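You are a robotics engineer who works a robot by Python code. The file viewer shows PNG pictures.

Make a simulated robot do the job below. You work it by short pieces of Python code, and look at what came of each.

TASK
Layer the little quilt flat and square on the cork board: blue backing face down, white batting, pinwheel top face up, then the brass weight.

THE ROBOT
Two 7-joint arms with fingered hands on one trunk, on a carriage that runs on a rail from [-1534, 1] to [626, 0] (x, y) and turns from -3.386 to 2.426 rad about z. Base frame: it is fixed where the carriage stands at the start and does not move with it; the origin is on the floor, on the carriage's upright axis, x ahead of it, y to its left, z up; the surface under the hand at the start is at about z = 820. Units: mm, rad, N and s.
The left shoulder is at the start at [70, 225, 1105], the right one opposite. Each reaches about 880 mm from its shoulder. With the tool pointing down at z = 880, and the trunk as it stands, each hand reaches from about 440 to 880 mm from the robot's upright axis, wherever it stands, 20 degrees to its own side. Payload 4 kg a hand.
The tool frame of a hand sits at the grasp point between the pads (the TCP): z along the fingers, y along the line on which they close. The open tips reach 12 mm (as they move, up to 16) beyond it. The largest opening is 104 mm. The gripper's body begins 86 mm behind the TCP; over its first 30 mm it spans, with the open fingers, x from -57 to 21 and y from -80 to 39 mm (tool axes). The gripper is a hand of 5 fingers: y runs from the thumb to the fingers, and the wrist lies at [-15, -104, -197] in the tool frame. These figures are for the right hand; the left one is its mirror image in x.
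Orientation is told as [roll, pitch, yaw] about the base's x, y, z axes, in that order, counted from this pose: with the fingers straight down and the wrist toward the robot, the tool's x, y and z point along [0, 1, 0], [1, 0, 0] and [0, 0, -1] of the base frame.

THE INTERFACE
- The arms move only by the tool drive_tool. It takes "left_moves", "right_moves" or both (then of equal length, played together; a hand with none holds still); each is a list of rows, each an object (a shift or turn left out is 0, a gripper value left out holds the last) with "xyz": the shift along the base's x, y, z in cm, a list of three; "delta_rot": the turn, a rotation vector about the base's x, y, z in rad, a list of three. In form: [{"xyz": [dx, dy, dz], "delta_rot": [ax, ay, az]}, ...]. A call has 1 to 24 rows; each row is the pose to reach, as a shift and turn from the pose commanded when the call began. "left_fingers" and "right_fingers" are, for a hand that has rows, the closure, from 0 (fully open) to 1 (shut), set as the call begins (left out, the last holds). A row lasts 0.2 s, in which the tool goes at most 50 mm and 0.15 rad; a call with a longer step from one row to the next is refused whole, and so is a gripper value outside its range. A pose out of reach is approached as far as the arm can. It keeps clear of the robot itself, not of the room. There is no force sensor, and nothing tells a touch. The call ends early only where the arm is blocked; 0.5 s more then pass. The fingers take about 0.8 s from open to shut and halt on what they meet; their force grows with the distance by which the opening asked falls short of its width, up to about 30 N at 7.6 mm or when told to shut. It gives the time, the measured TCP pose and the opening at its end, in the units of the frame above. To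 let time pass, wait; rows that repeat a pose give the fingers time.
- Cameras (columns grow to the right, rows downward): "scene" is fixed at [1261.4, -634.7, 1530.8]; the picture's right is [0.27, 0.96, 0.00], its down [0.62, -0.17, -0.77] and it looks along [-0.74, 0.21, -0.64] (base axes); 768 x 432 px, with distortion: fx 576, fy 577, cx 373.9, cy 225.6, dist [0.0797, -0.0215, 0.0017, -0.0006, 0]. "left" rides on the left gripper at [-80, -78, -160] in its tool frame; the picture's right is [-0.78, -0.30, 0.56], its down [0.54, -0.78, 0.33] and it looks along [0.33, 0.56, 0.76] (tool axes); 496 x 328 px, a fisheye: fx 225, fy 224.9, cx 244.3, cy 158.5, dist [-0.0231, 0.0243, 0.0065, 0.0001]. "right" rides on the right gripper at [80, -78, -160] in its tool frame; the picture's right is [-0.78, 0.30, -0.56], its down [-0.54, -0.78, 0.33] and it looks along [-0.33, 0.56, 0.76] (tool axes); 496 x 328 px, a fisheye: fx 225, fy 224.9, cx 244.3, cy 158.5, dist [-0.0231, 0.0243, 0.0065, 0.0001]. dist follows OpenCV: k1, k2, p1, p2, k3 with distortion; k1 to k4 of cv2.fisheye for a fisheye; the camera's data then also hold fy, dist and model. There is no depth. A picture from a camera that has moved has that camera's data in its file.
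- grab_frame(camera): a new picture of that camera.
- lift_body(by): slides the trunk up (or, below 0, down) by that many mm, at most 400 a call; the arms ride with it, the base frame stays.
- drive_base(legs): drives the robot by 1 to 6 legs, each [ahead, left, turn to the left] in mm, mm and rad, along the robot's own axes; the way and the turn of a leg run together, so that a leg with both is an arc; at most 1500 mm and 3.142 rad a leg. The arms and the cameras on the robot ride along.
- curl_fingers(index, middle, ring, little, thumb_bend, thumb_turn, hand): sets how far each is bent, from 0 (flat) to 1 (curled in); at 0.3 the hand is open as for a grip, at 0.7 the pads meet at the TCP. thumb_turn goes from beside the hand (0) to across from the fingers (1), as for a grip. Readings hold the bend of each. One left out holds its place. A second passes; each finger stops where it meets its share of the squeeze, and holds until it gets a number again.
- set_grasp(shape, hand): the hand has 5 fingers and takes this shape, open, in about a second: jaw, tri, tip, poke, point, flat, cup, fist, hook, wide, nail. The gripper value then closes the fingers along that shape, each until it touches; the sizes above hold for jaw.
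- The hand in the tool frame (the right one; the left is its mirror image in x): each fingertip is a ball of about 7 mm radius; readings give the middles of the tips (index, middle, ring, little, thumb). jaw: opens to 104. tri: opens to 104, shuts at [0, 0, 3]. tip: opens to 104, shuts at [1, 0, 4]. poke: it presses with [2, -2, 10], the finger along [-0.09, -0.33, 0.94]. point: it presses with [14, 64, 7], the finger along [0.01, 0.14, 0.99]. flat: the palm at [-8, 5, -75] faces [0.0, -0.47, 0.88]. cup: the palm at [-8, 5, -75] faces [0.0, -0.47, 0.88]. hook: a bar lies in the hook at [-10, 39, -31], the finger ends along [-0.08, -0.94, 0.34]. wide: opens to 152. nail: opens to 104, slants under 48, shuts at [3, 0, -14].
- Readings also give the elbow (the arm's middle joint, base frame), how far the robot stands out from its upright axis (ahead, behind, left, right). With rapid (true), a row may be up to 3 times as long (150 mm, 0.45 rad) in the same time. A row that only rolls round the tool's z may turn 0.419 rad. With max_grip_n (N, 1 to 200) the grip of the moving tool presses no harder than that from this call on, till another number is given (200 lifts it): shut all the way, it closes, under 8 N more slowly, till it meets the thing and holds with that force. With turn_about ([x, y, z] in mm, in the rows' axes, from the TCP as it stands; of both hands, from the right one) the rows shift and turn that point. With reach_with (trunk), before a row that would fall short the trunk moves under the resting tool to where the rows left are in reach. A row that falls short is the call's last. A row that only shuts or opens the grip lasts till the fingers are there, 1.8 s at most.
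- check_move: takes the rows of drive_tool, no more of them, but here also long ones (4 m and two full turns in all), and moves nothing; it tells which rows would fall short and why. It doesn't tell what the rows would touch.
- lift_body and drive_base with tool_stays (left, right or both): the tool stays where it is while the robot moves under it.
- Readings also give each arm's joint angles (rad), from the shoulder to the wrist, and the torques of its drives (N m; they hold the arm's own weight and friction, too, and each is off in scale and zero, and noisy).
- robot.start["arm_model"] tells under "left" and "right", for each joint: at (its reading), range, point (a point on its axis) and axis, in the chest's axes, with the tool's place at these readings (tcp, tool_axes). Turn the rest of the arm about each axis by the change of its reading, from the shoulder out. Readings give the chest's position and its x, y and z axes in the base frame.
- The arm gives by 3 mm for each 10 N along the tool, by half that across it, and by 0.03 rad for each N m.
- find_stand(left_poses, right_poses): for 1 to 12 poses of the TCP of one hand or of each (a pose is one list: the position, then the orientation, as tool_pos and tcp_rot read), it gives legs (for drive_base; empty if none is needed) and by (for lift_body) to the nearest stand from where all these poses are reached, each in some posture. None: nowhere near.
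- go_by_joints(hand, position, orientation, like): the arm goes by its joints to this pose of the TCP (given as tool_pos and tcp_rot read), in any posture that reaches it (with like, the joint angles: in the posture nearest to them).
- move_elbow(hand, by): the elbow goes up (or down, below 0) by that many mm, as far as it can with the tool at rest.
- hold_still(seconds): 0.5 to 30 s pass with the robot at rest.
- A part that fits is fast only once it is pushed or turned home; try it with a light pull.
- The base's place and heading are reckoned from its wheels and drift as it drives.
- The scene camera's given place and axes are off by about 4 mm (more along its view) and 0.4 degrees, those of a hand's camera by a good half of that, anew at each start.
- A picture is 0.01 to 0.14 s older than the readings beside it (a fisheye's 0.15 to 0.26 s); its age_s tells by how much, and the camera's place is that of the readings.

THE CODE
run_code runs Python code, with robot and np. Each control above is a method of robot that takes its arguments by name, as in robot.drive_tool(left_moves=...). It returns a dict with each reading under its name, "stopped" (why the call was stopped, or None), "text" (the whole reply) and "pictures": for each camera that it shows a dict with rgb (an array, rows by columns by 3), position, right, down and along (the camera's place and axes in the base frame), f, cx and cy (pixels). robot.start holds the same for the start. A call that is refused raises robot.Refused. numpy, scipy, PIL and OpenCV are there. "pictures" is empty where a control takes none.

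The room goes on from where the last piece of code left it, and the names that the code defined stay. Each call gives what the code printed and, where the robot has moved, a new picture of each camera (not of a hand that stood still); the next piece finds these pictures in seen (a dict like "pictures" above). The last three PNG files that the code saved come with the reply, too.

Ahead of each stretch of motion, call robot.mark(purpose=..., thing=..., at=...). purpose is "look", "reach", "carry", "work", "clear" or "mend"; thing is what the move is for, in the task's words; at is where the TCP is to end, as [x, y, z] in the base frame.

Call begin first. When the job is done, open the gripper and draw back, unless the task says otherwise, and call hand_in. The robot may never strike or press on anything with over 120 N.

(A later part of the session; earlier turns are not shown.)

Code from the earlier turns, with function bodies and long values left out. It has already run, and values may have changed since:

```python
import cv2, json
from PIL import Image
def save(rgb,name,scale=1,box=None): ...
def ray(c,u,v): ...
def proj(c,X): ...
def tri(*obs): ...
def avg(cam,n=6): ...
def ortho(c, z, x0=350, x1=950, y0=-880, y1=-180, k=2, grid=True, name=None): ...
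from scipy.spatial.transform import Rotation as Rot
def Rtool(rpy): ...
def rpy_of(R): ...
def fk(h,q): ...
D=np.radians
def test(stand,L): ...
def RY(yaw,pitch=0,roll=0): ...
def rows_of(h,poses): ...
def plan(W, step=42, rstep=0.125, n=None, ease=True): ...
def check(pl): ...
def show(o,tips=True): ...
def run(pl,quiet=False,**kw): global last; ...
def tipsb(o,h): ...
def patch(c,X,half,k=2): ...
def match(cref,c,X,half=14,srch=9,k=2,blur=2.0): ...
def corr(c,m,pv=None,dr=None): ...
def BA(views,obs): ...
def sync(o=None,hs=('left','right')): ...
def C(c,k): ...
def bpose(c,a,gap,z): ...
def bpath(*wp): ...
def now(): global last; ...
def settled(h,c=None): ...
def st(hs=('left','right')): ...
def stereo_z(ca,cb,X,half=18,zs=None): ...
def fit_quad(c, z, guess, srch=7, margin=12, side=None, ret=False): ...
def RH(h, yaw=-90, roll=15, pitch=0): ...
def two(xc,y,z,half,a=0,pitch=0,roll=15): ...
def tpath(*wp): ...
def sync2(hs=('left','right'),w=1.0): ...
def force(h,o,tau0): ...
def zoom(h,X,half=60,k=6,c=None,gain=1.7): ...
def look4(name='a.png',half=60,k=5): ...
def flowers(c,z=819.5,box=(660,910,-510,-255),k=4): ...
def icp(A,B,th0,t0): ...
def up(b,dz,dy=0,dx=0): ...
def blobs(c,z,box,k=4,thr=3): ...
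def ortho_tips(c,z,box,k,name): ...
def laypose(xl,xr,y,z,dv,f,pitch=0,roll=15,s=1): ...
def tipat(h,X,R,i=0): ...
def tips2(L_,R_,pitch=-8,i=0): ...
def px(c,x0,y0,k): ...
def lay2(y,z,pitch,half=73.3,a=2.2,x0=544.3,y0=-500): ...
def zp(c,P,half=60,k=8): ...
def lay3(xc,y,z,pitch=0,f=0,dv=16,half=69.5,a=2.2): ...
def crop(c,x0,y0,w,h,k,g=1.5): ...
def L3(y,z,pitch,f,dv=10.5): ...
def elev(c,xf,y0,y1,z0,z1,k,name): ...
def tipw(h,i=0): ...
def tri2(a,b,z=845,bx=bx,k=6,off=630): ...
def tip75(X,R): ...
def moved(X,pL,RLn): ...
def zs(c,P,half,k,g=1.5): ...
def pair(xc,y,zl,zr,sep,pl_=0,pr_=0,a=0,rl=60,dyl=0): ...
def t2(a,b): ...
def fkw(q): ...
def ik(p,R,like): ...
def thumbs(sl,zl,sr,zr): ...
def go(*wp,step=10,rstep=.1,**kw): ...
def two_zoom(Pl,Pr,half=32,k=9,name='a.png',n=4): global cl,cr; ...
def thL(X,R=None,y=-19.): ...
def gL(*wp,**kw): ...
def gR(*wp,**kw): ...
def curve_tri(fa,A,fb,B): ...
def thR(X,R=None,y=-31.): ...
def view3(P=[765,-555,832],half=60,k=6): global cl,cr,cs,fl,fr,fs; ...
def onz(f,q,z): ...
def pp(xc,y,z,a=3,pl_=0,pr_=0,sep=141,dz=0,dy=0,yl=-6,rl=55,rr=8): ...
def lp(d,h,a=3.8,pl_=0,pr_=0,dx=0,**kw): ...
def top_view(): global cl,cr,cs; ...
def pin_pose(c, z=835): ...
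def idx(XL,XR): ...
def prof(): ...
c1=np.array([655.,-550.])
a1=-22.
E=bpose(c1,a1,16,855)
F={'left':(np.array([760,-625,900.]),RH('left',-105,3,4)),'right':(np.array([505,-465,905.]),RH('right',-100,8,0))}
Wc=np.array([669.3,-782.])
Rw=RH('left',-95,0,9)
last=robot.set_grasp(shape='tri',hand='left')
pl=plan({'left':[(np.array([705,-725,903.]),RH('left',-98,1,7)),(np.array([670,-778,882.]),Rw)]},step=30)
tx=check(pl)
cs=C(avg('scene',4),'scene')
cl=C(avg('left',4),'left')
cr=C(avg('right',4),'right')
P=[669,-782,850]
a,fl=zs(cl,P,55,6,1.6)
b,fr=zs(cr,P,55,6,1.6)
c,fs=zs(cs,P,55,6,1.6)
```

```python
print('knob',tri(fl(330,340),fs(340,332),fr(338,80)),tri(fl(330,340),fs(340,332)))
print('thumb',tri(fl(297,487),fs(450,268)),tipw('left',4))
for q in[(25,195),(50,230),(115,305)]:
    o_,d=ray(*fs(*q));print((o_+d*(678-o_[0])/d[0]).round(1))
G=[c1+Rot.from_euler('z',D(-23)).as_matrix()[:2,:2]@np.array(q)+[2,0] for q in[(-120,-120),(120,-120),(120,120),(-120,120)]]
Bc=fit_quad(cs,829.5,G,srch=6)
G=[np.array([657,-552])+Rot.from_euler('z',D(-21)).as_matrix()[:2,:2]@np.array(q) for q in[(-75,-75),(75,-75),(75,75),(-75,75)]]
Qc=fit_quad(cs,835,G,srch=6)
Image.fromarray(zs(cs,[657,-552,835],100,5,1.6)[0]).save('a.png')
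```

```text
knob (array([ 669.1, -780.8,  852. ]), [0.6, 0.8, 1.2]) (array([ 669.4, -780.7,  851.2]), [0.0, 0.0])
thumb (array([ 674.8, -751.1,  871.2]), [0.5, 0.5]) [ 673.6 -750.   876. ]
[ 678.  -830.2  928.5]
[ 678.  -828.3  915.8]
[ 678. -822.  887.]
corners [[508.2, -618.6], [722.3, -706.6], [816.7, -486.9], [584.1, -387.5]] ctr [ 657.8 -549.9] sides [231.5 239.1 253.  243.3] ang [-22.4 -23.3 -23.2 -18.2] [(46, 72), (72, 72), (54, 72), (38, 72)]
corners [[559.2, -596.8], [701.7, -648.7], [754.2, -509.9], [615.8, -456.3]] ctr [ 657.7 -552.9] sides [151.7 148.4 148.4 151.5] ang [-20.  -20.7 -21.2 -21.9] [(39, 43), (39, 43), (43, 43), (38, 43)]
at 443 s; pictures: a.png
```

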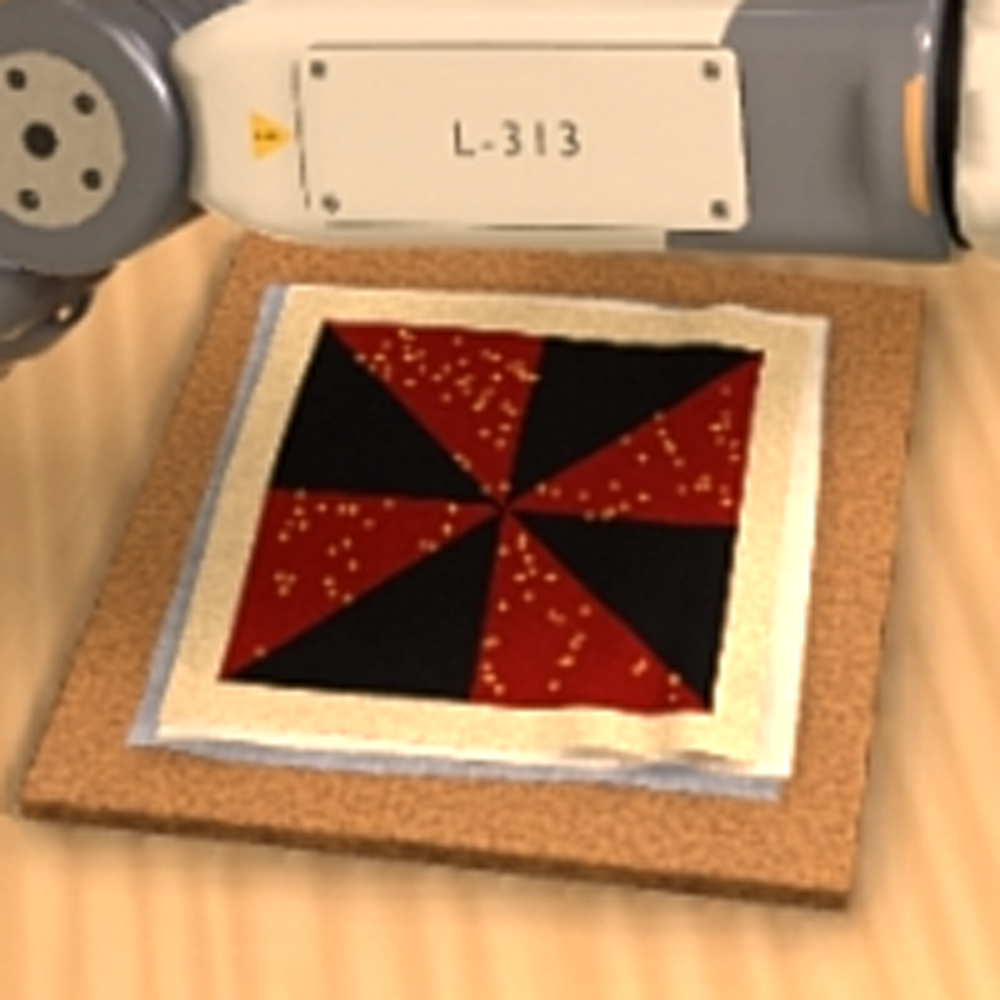

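```python
def g1(*wp,step=10,rstep=.1,**kw):
    pl=plan({'left':list(wp)},step=step,rstep=rstep);tx=check(pl)
    if not tx.startswith('every'):raise RuntimeError(tx)
    return run(pl,quiet=True,**kw)
Pg=np.array([669.,-780.3,850.])
o=g1((Pg+[0,.5,14],Rw),(Pg,Rw),step=9)
o=g1((Pg,Rw),left_fingers=1.,max_grip_n=16)
last=robot.hold_still(seconds=.5)
st(['left']);print(last['left_gripper_width'],[tipw('left',i).tolist() for i in(0,1,4)])
cs=C(avg('scene',4),'scene');cl=C(avg('left',4),'left');cr=C(avg('right',4),'right')
P=[669,-782,850]
a,fl=zs(cl,P,50,6,1.6);b,fr=zs(cr,P,50,6,1.6);c,fs=zs(cs,P,50,6,1.6)
Image.fromarray(np.concatenate([a,b,c],1)).save('a.png')
```

```text
left settled [ 667.9 -779.6  850. ] err [-1.1  0.7 -0. ] [ -0.2  -8.8 -95.2]
11.4 [[657.8, -793.9, 847.9], [676.3, -790.5, 849.6], [668.6, -767.9, 845.6]]
at 451 s; pictures: scene, left, a.png
```

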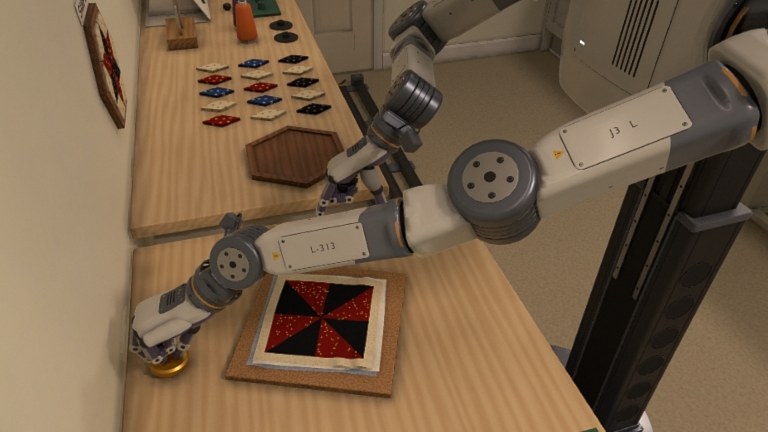

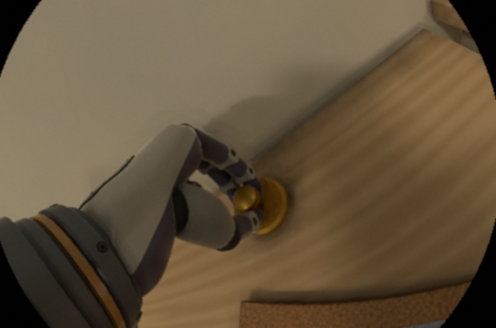

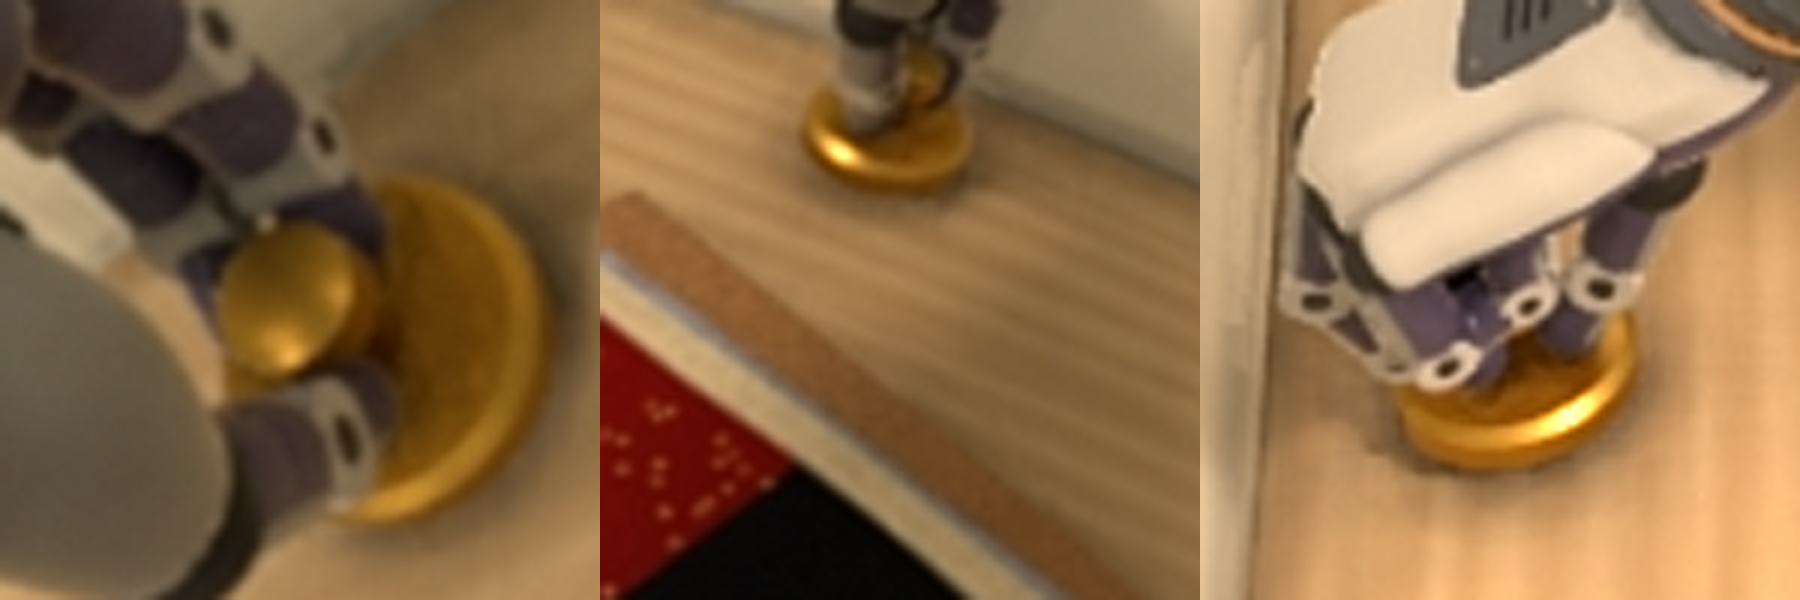

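```python
Pq=np.array([657.5,-551.5,861.])
robot.mark(purpose='carry',thing='brass weight',at=Pq.tolist())
o=g1((Pg+[0,3,22],Rw),(np.array([666,-735,898.]),Rw),(np.array([659,-600,898.]),Rw),(Pq+[0,0,22],Rw),step=22)
st(['left']);print(last['left_gripper_width'],[tipw('left',i).tolist() for i in(0,1,4)])
cs=C(avg('scene',4),'scene');cl=C(avg('left',4),'left');cr=C(avg('right',4),'right')
P=[657,-552,860]
a,fl=zs(cl,P,45,8,1.6);b,fr=zs(cr,P,45,8,1.6);c,fs=zs(cs,P,45,8,1.6)
Image.fromarray(np.concatenate([a,b],1)).save('a.png');Image.fromarray(c).save('b.png')
```

```text
left settled [ 656.4 -551.4  883.9] err [-1.1  0.1  0.9] [ -0.1  -8.9 -95.1]
6.9 [[644.6, -563.1, 880.9], [664.6, -558.4, 881.8], [658.0, -542.6, 880.3]]
at 456 s; pictures: scene, left, a.png, b.png
```

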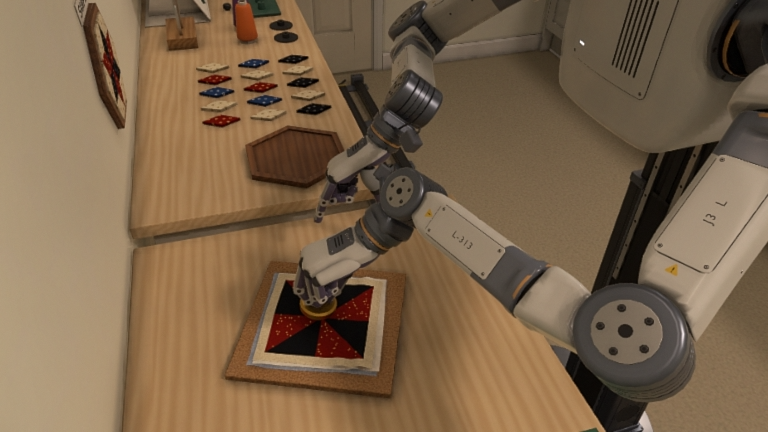

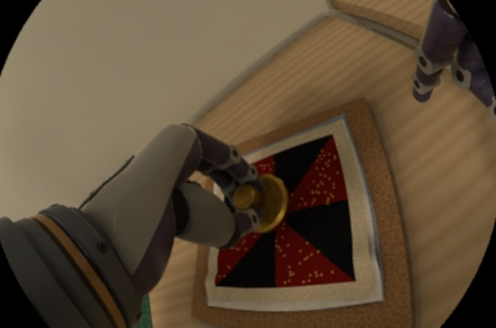

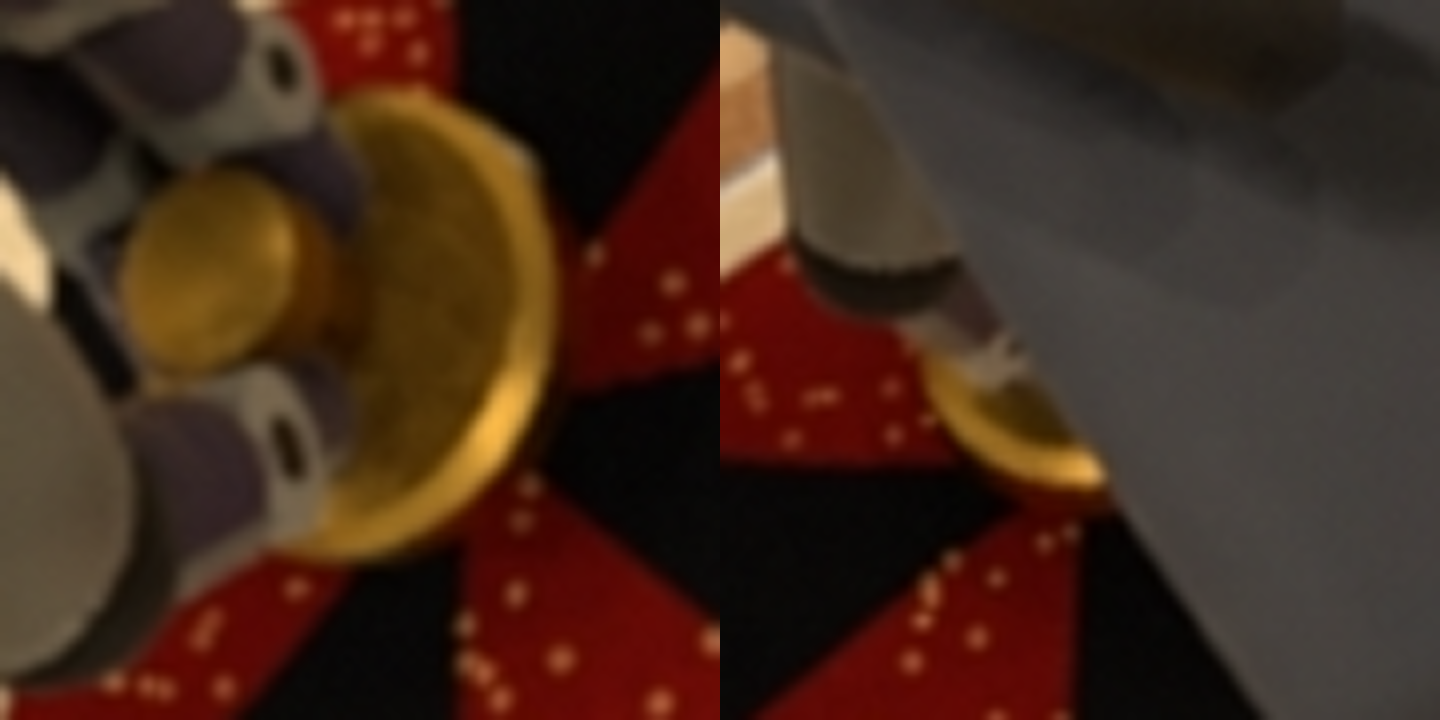

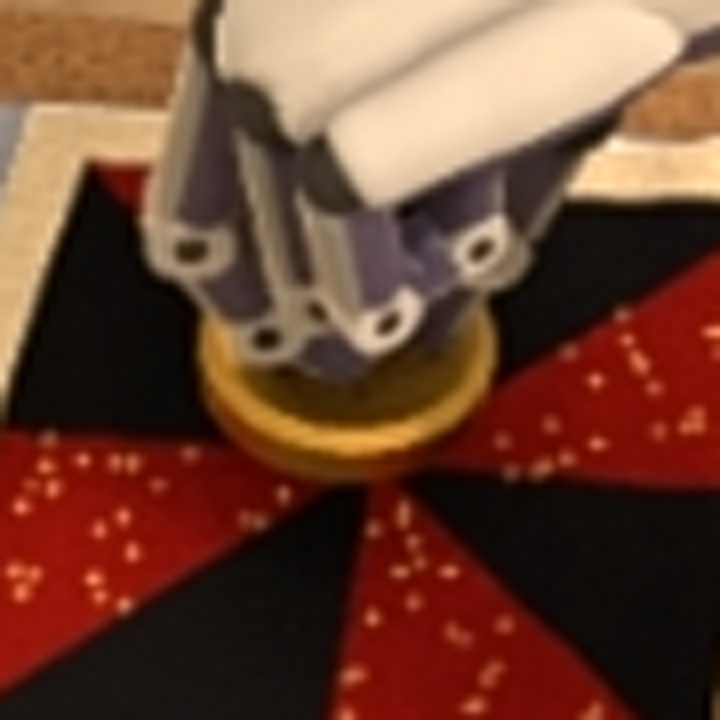

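```python
from scipy.optimize import least_squares
rimL=[(385,88),(450,100),(520,150),(555,250),(556,340),(520,450),(450,525),(380,560),(320,562)]
rimS=[(200,345),(212,390),(250,425),(310,448),(380,450),(440,428),(480,395),(498,355)]
def res(v):
    c=v[:3];n=np.array([v[3],v[4],1.]);n/=np.linalg.norm(n);r=[]
    for f,Q in((fl,rimL),(fs,rimS)):
        for q in Q:
            o_,d=ray(*f(*q));X=o_+d*((c-o_)@n)/(d@n);r.append(np.linalg.norm(X-c)-27.8)
    o_,d=ray(*fl(208,268));X=c+n*27;w=X-o_;r+=list((w-d*(w@d))*1.5)
    return r
s=least_squares(res,[657,-552,860,0,0]);print(s.x.round(3),np.degrees(np.arctan(s.x[3:])).round(1),np.abs(s.fun).max().round(2))
```

```text
[ 654.375 -554.79   865.67     0.047    0.099] [2.7 5.7] 1.26
at 456 s; pictures: none, as the robot has not moved
```

```python
Rq=RH('left',-95,-2.5,3.5);Pq=np.array([659.7,-551.5,858.5])
robot.mark(purpose='carry',thing='brass weight',at=Pq.tolist())
o=g1((Pq+[0,0,10],Rq),(Pq,Rq),step=4,rstep=.05)
st(['left']);print(last['left_gripper_width'],[tipw('left',i).tolist() for i in(0,1,4)])
cs=C(avg('scene',4),'scene');cl=C(avg('left',4),'left')
P=[657,-552,845]
a,fl=zs(cl,P,45,8,1.8);c,fs=zs(cs,P,45,8,1.8)
Image.fromarray(np.concatenate([a,c],1)).save('a.png')
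```

```text
left settled [ 657.4 -552.7  861.6] err [-2.3 -1.2  3.1] [  2.5  -3.5 -95.1]
7.8 [[647.1, -564.4, 858.4], [666.5, -560.7, 859.0], [657.1, -541.5, 858.5]]
at 459 s; pictures: scene, left, a.png
```

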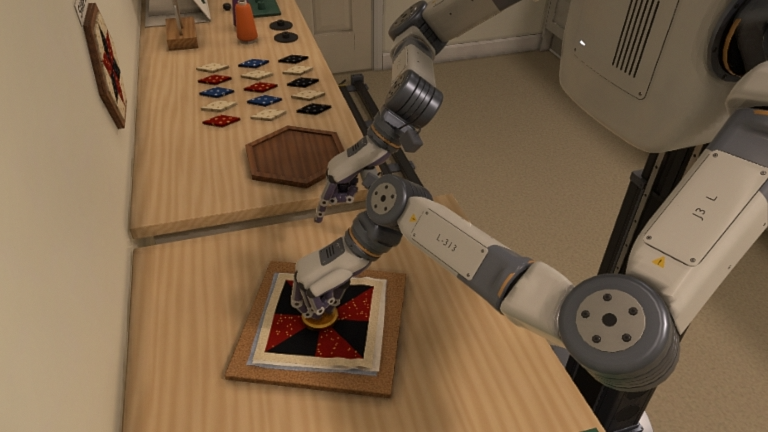

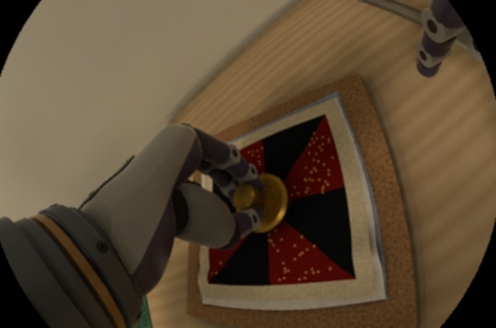

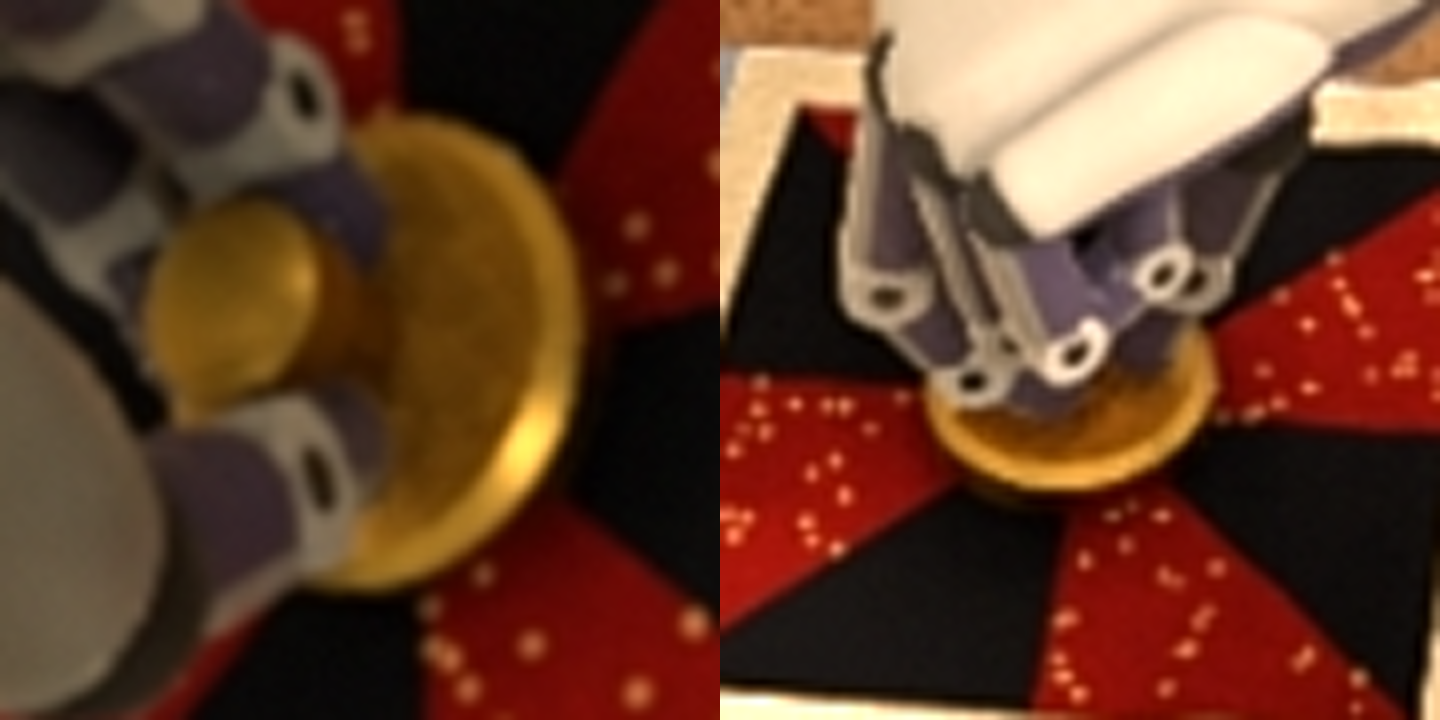

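```python
Rend=RH('left',-95,12,5);Pend=np.array([800,-440,965.])
robot.mark(purpose='clear',thing='brass weight',at=Pend.tolist())
o=g1((Pq+[-1.5,-1,2],Rq),(Pq+[-1.5,-1,2.5],Rq),(Pq+[-1.5,-1,3],Rq),step=1.2,left_fingers=.5,max_grip_n=200)
print(last['left_gripper_width'])
o=g1((Pq+[-1.5,-1,25],Rq),(Pq+[5,5,60],Rq),(np.array([730,-490,950.]),RH('left',-95,5,4)),(Pend,Rend),step=26,left_fingers=.25)
st();print(last['left_gripper_width'],last['right_gripper_width'])
cs=C(avg('scene',6),'scene');cl=C(avg('left',4),'left');cr=C(avg('right',4),'right')
P=[657,-552,835]
a,fl=zs(cl,P,100,4,1.6);b,fr=zs(cr,P,100,4,1.6);c,fs=zs(cs,P,100,5,1.6)
Image.fromarray(np.concatenate([a,b],1)).save('a.png');Image.fromarray(c).save('b.png')
```

```text
52.5
left settled [ 799.5 -440.7  965.2] err [-0.5 -0.7  0.2] [-12.   -5.1 -94.9]
right settled [ 506.  -464.6  904.9] err [ 1.   0.4 -0.1] [   8.1   -0.1 -100.1]
79.1 93.0
at 466 s; pictures: scene, left, a.png, b.png
```

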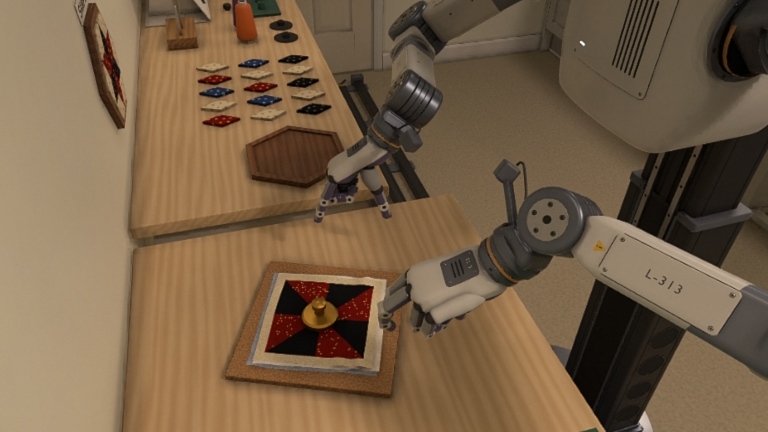

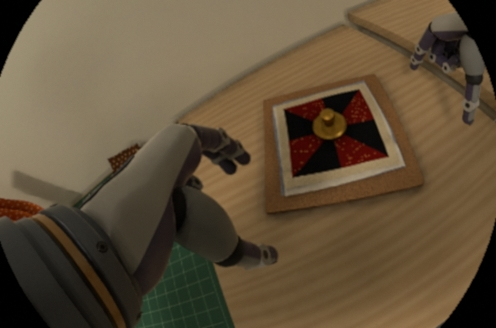

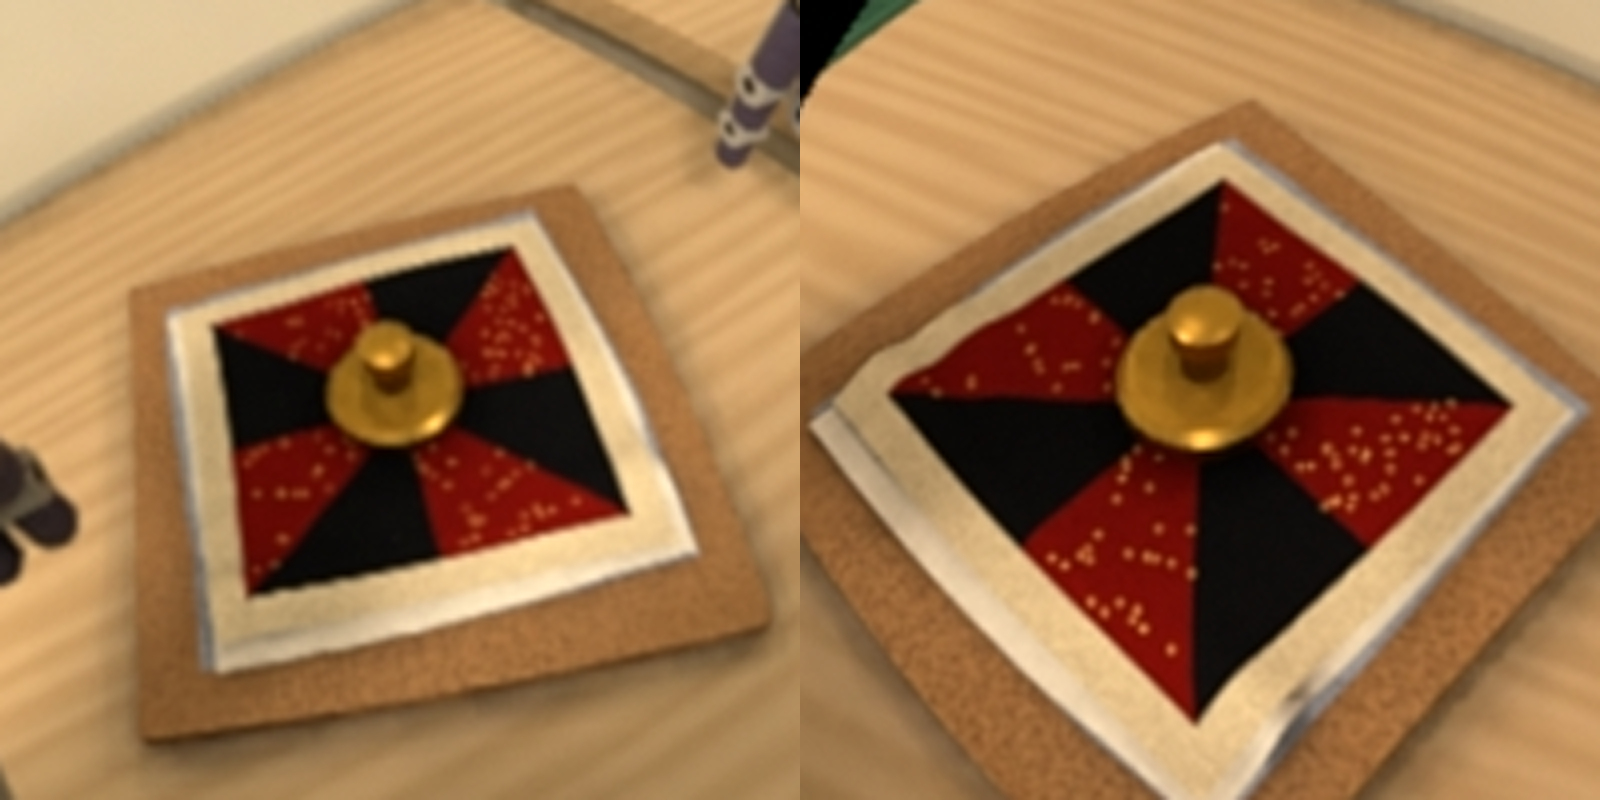

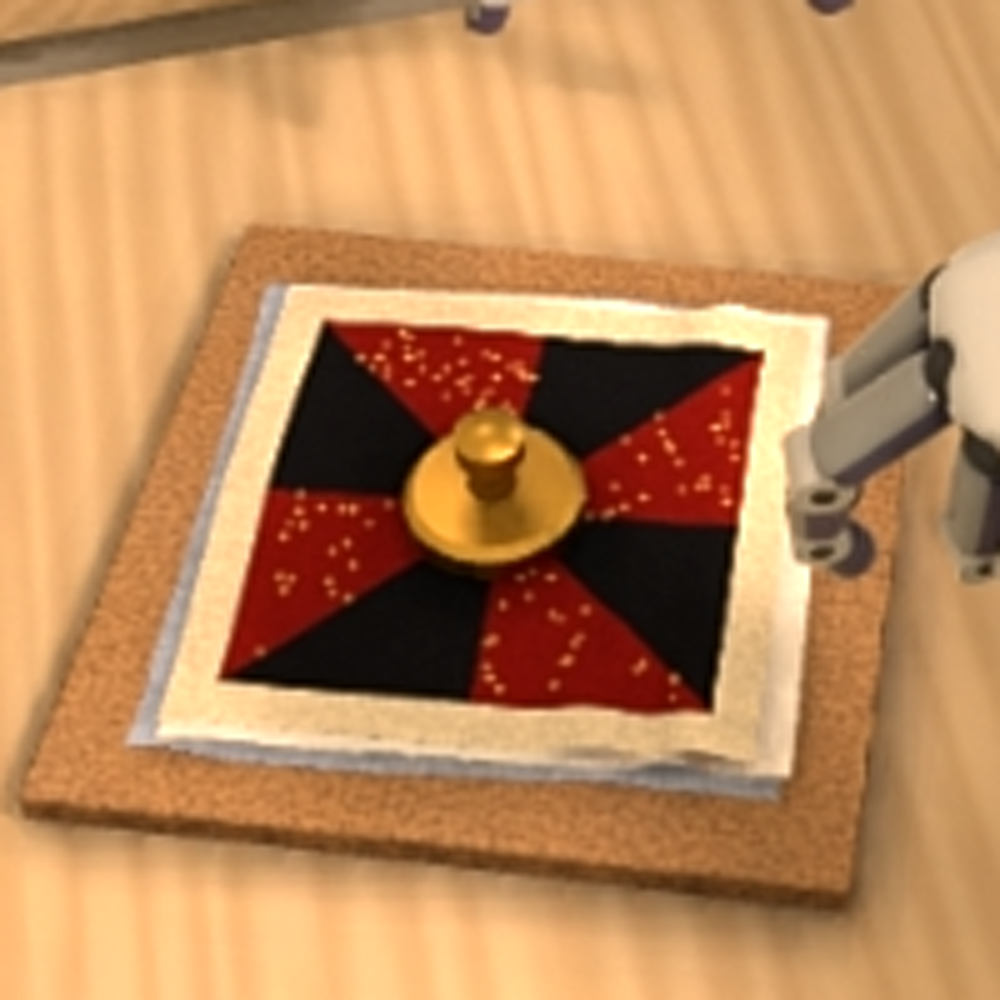

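```python
k0=tri(fl(388,348),fr(405,322),fs(490,440));im0=np.asarray(cs['rgb']).astype(float)
last=robot.hold_still(seconds=2)
cs=C(avg('scene',6),'scene');cl=C(avg('left',4),'left');cr=C(avg('right',4),'right')
print('knob',k0)
a0_=cv2.cvtColor(im0[260:400,220:410].astype(np.float32),cv2.COLOR_RGB2GRAY);a1_=cv2.cvtColor(np.asarray(cs['rgb'])[260:400,220:410].astype(np.float32),cv2.COLOR_RGB2GRAY)
print('change',np.abs(a0_/a0_.mean()-a1_/a1_.mean()).max().round(3))
G=[np.array([657,-552])+Rot.from_euler('z',D(-21)).as_matrix()[:2,:2]@np.array(q) for q in[(-75,-75),(75,-75),(75,75),(-75,75)]]
for c in(cs,cl,cr):fit_quad(c,835,G,srch=6)
ims=[(ortho(c,834,490,830,-720,-380,2.8,grid=False)*1.5).clip(0,255).astype(np.uint8) for c in(cs,cl)]
Image.fromarray(np.concatenate(ims,1)).save('a.png')
```

```text
knob (array([ 658.1, -555.2,  867.7]), [1.1, 1.2, 0.7])
change 0.218
corners [[559.1, -596.8], [701.5, -648.6], [754.1, -509.9], [616.0, -456.3]] ctr [ 657.7 -552.9] sides [151.6 148.3 148.2 151.6] ang [-20.  -20.8 -21.2 -22. ] [(39, 43), (37, 43), (43, 43), (37, 43)]
corners [[558.8, -595.0], [698.8, -646.9], [754.5, -512.2], [615.5, -455.6]] ctr [ 656.9 -552.5] sides [149.3 145.8 150.1 150.5] ang [-20.3 -22.5 -22.2 -22.1] [(39, 43), (43, 43), (43, 43), (43, 43)]
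corners [[556.6, -598.0], [698.8, -648.7], [758.4, -513.1], [617.2, -457.5]] ctr [ 657.8 -554.3] sides [150.9 148.2 151.8 153.1] ang [-19.6 -23.8 -21.5 -23.3] [(36, 43), (38, 43), (43, 43), (39, 43)]
at 471 s; pictures: scene, a.png
```

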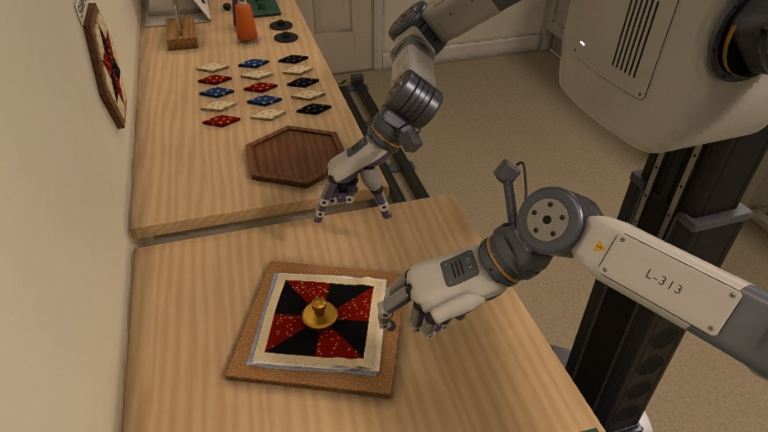

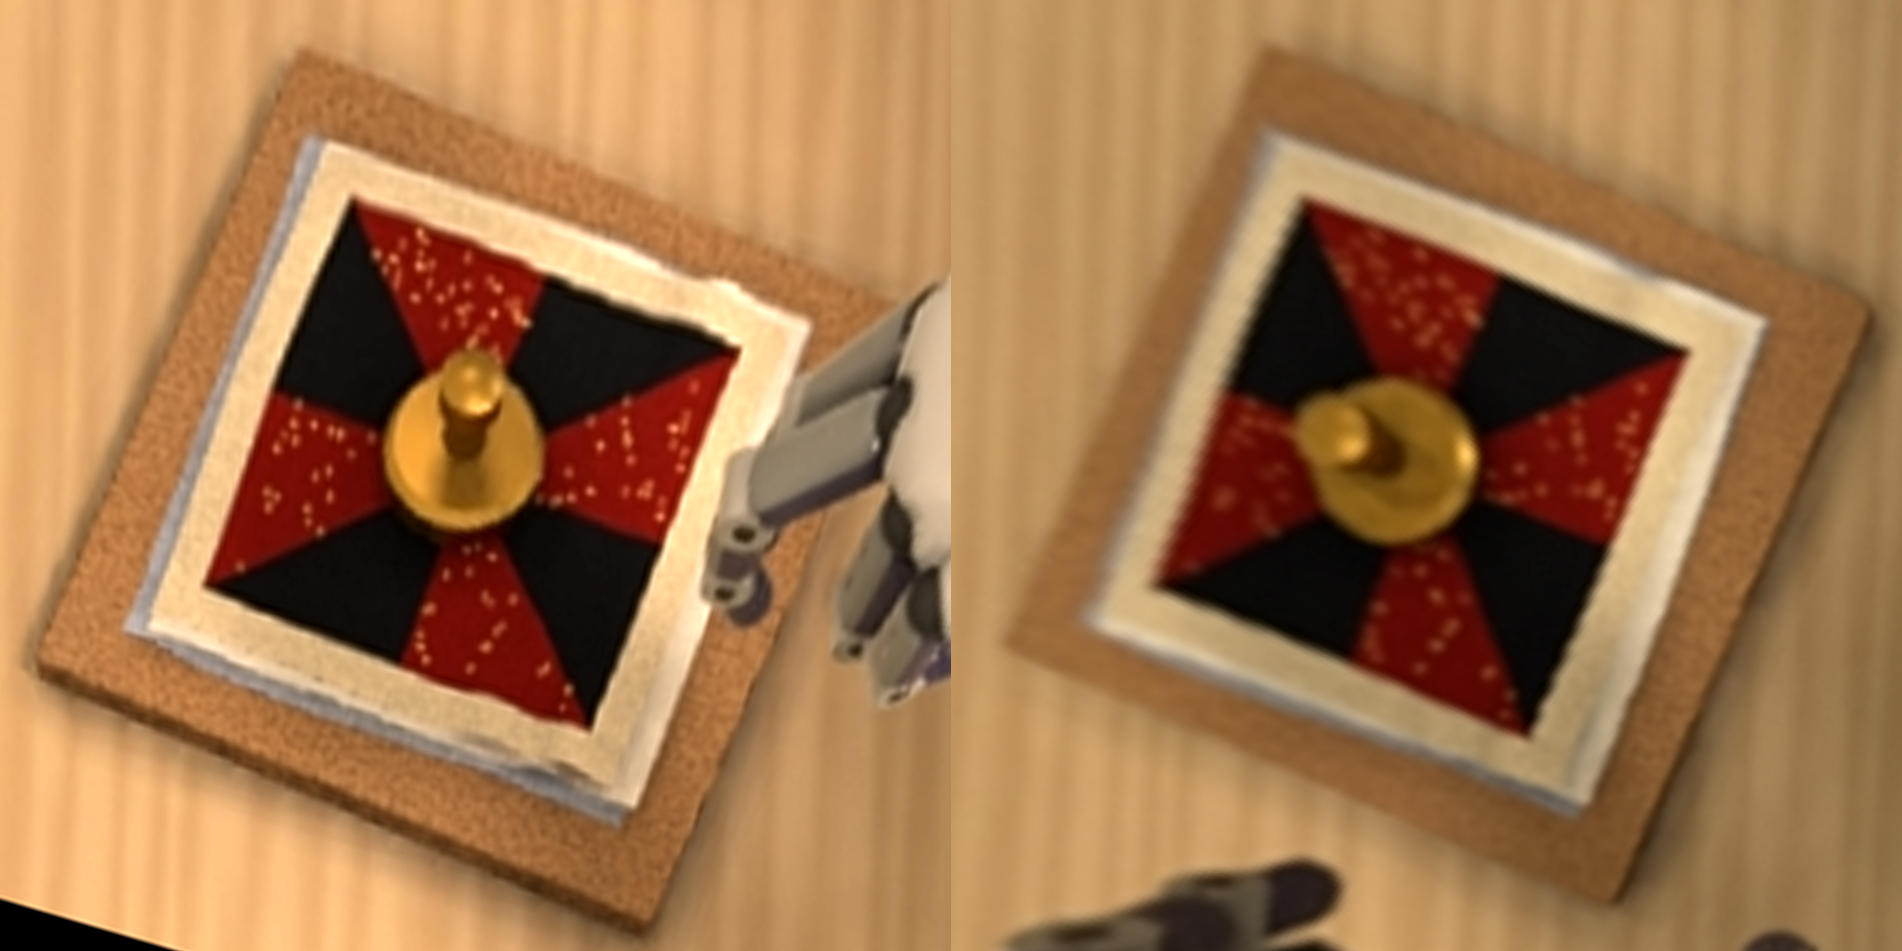

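Request:
hand_in()

```text
Handed in.
```

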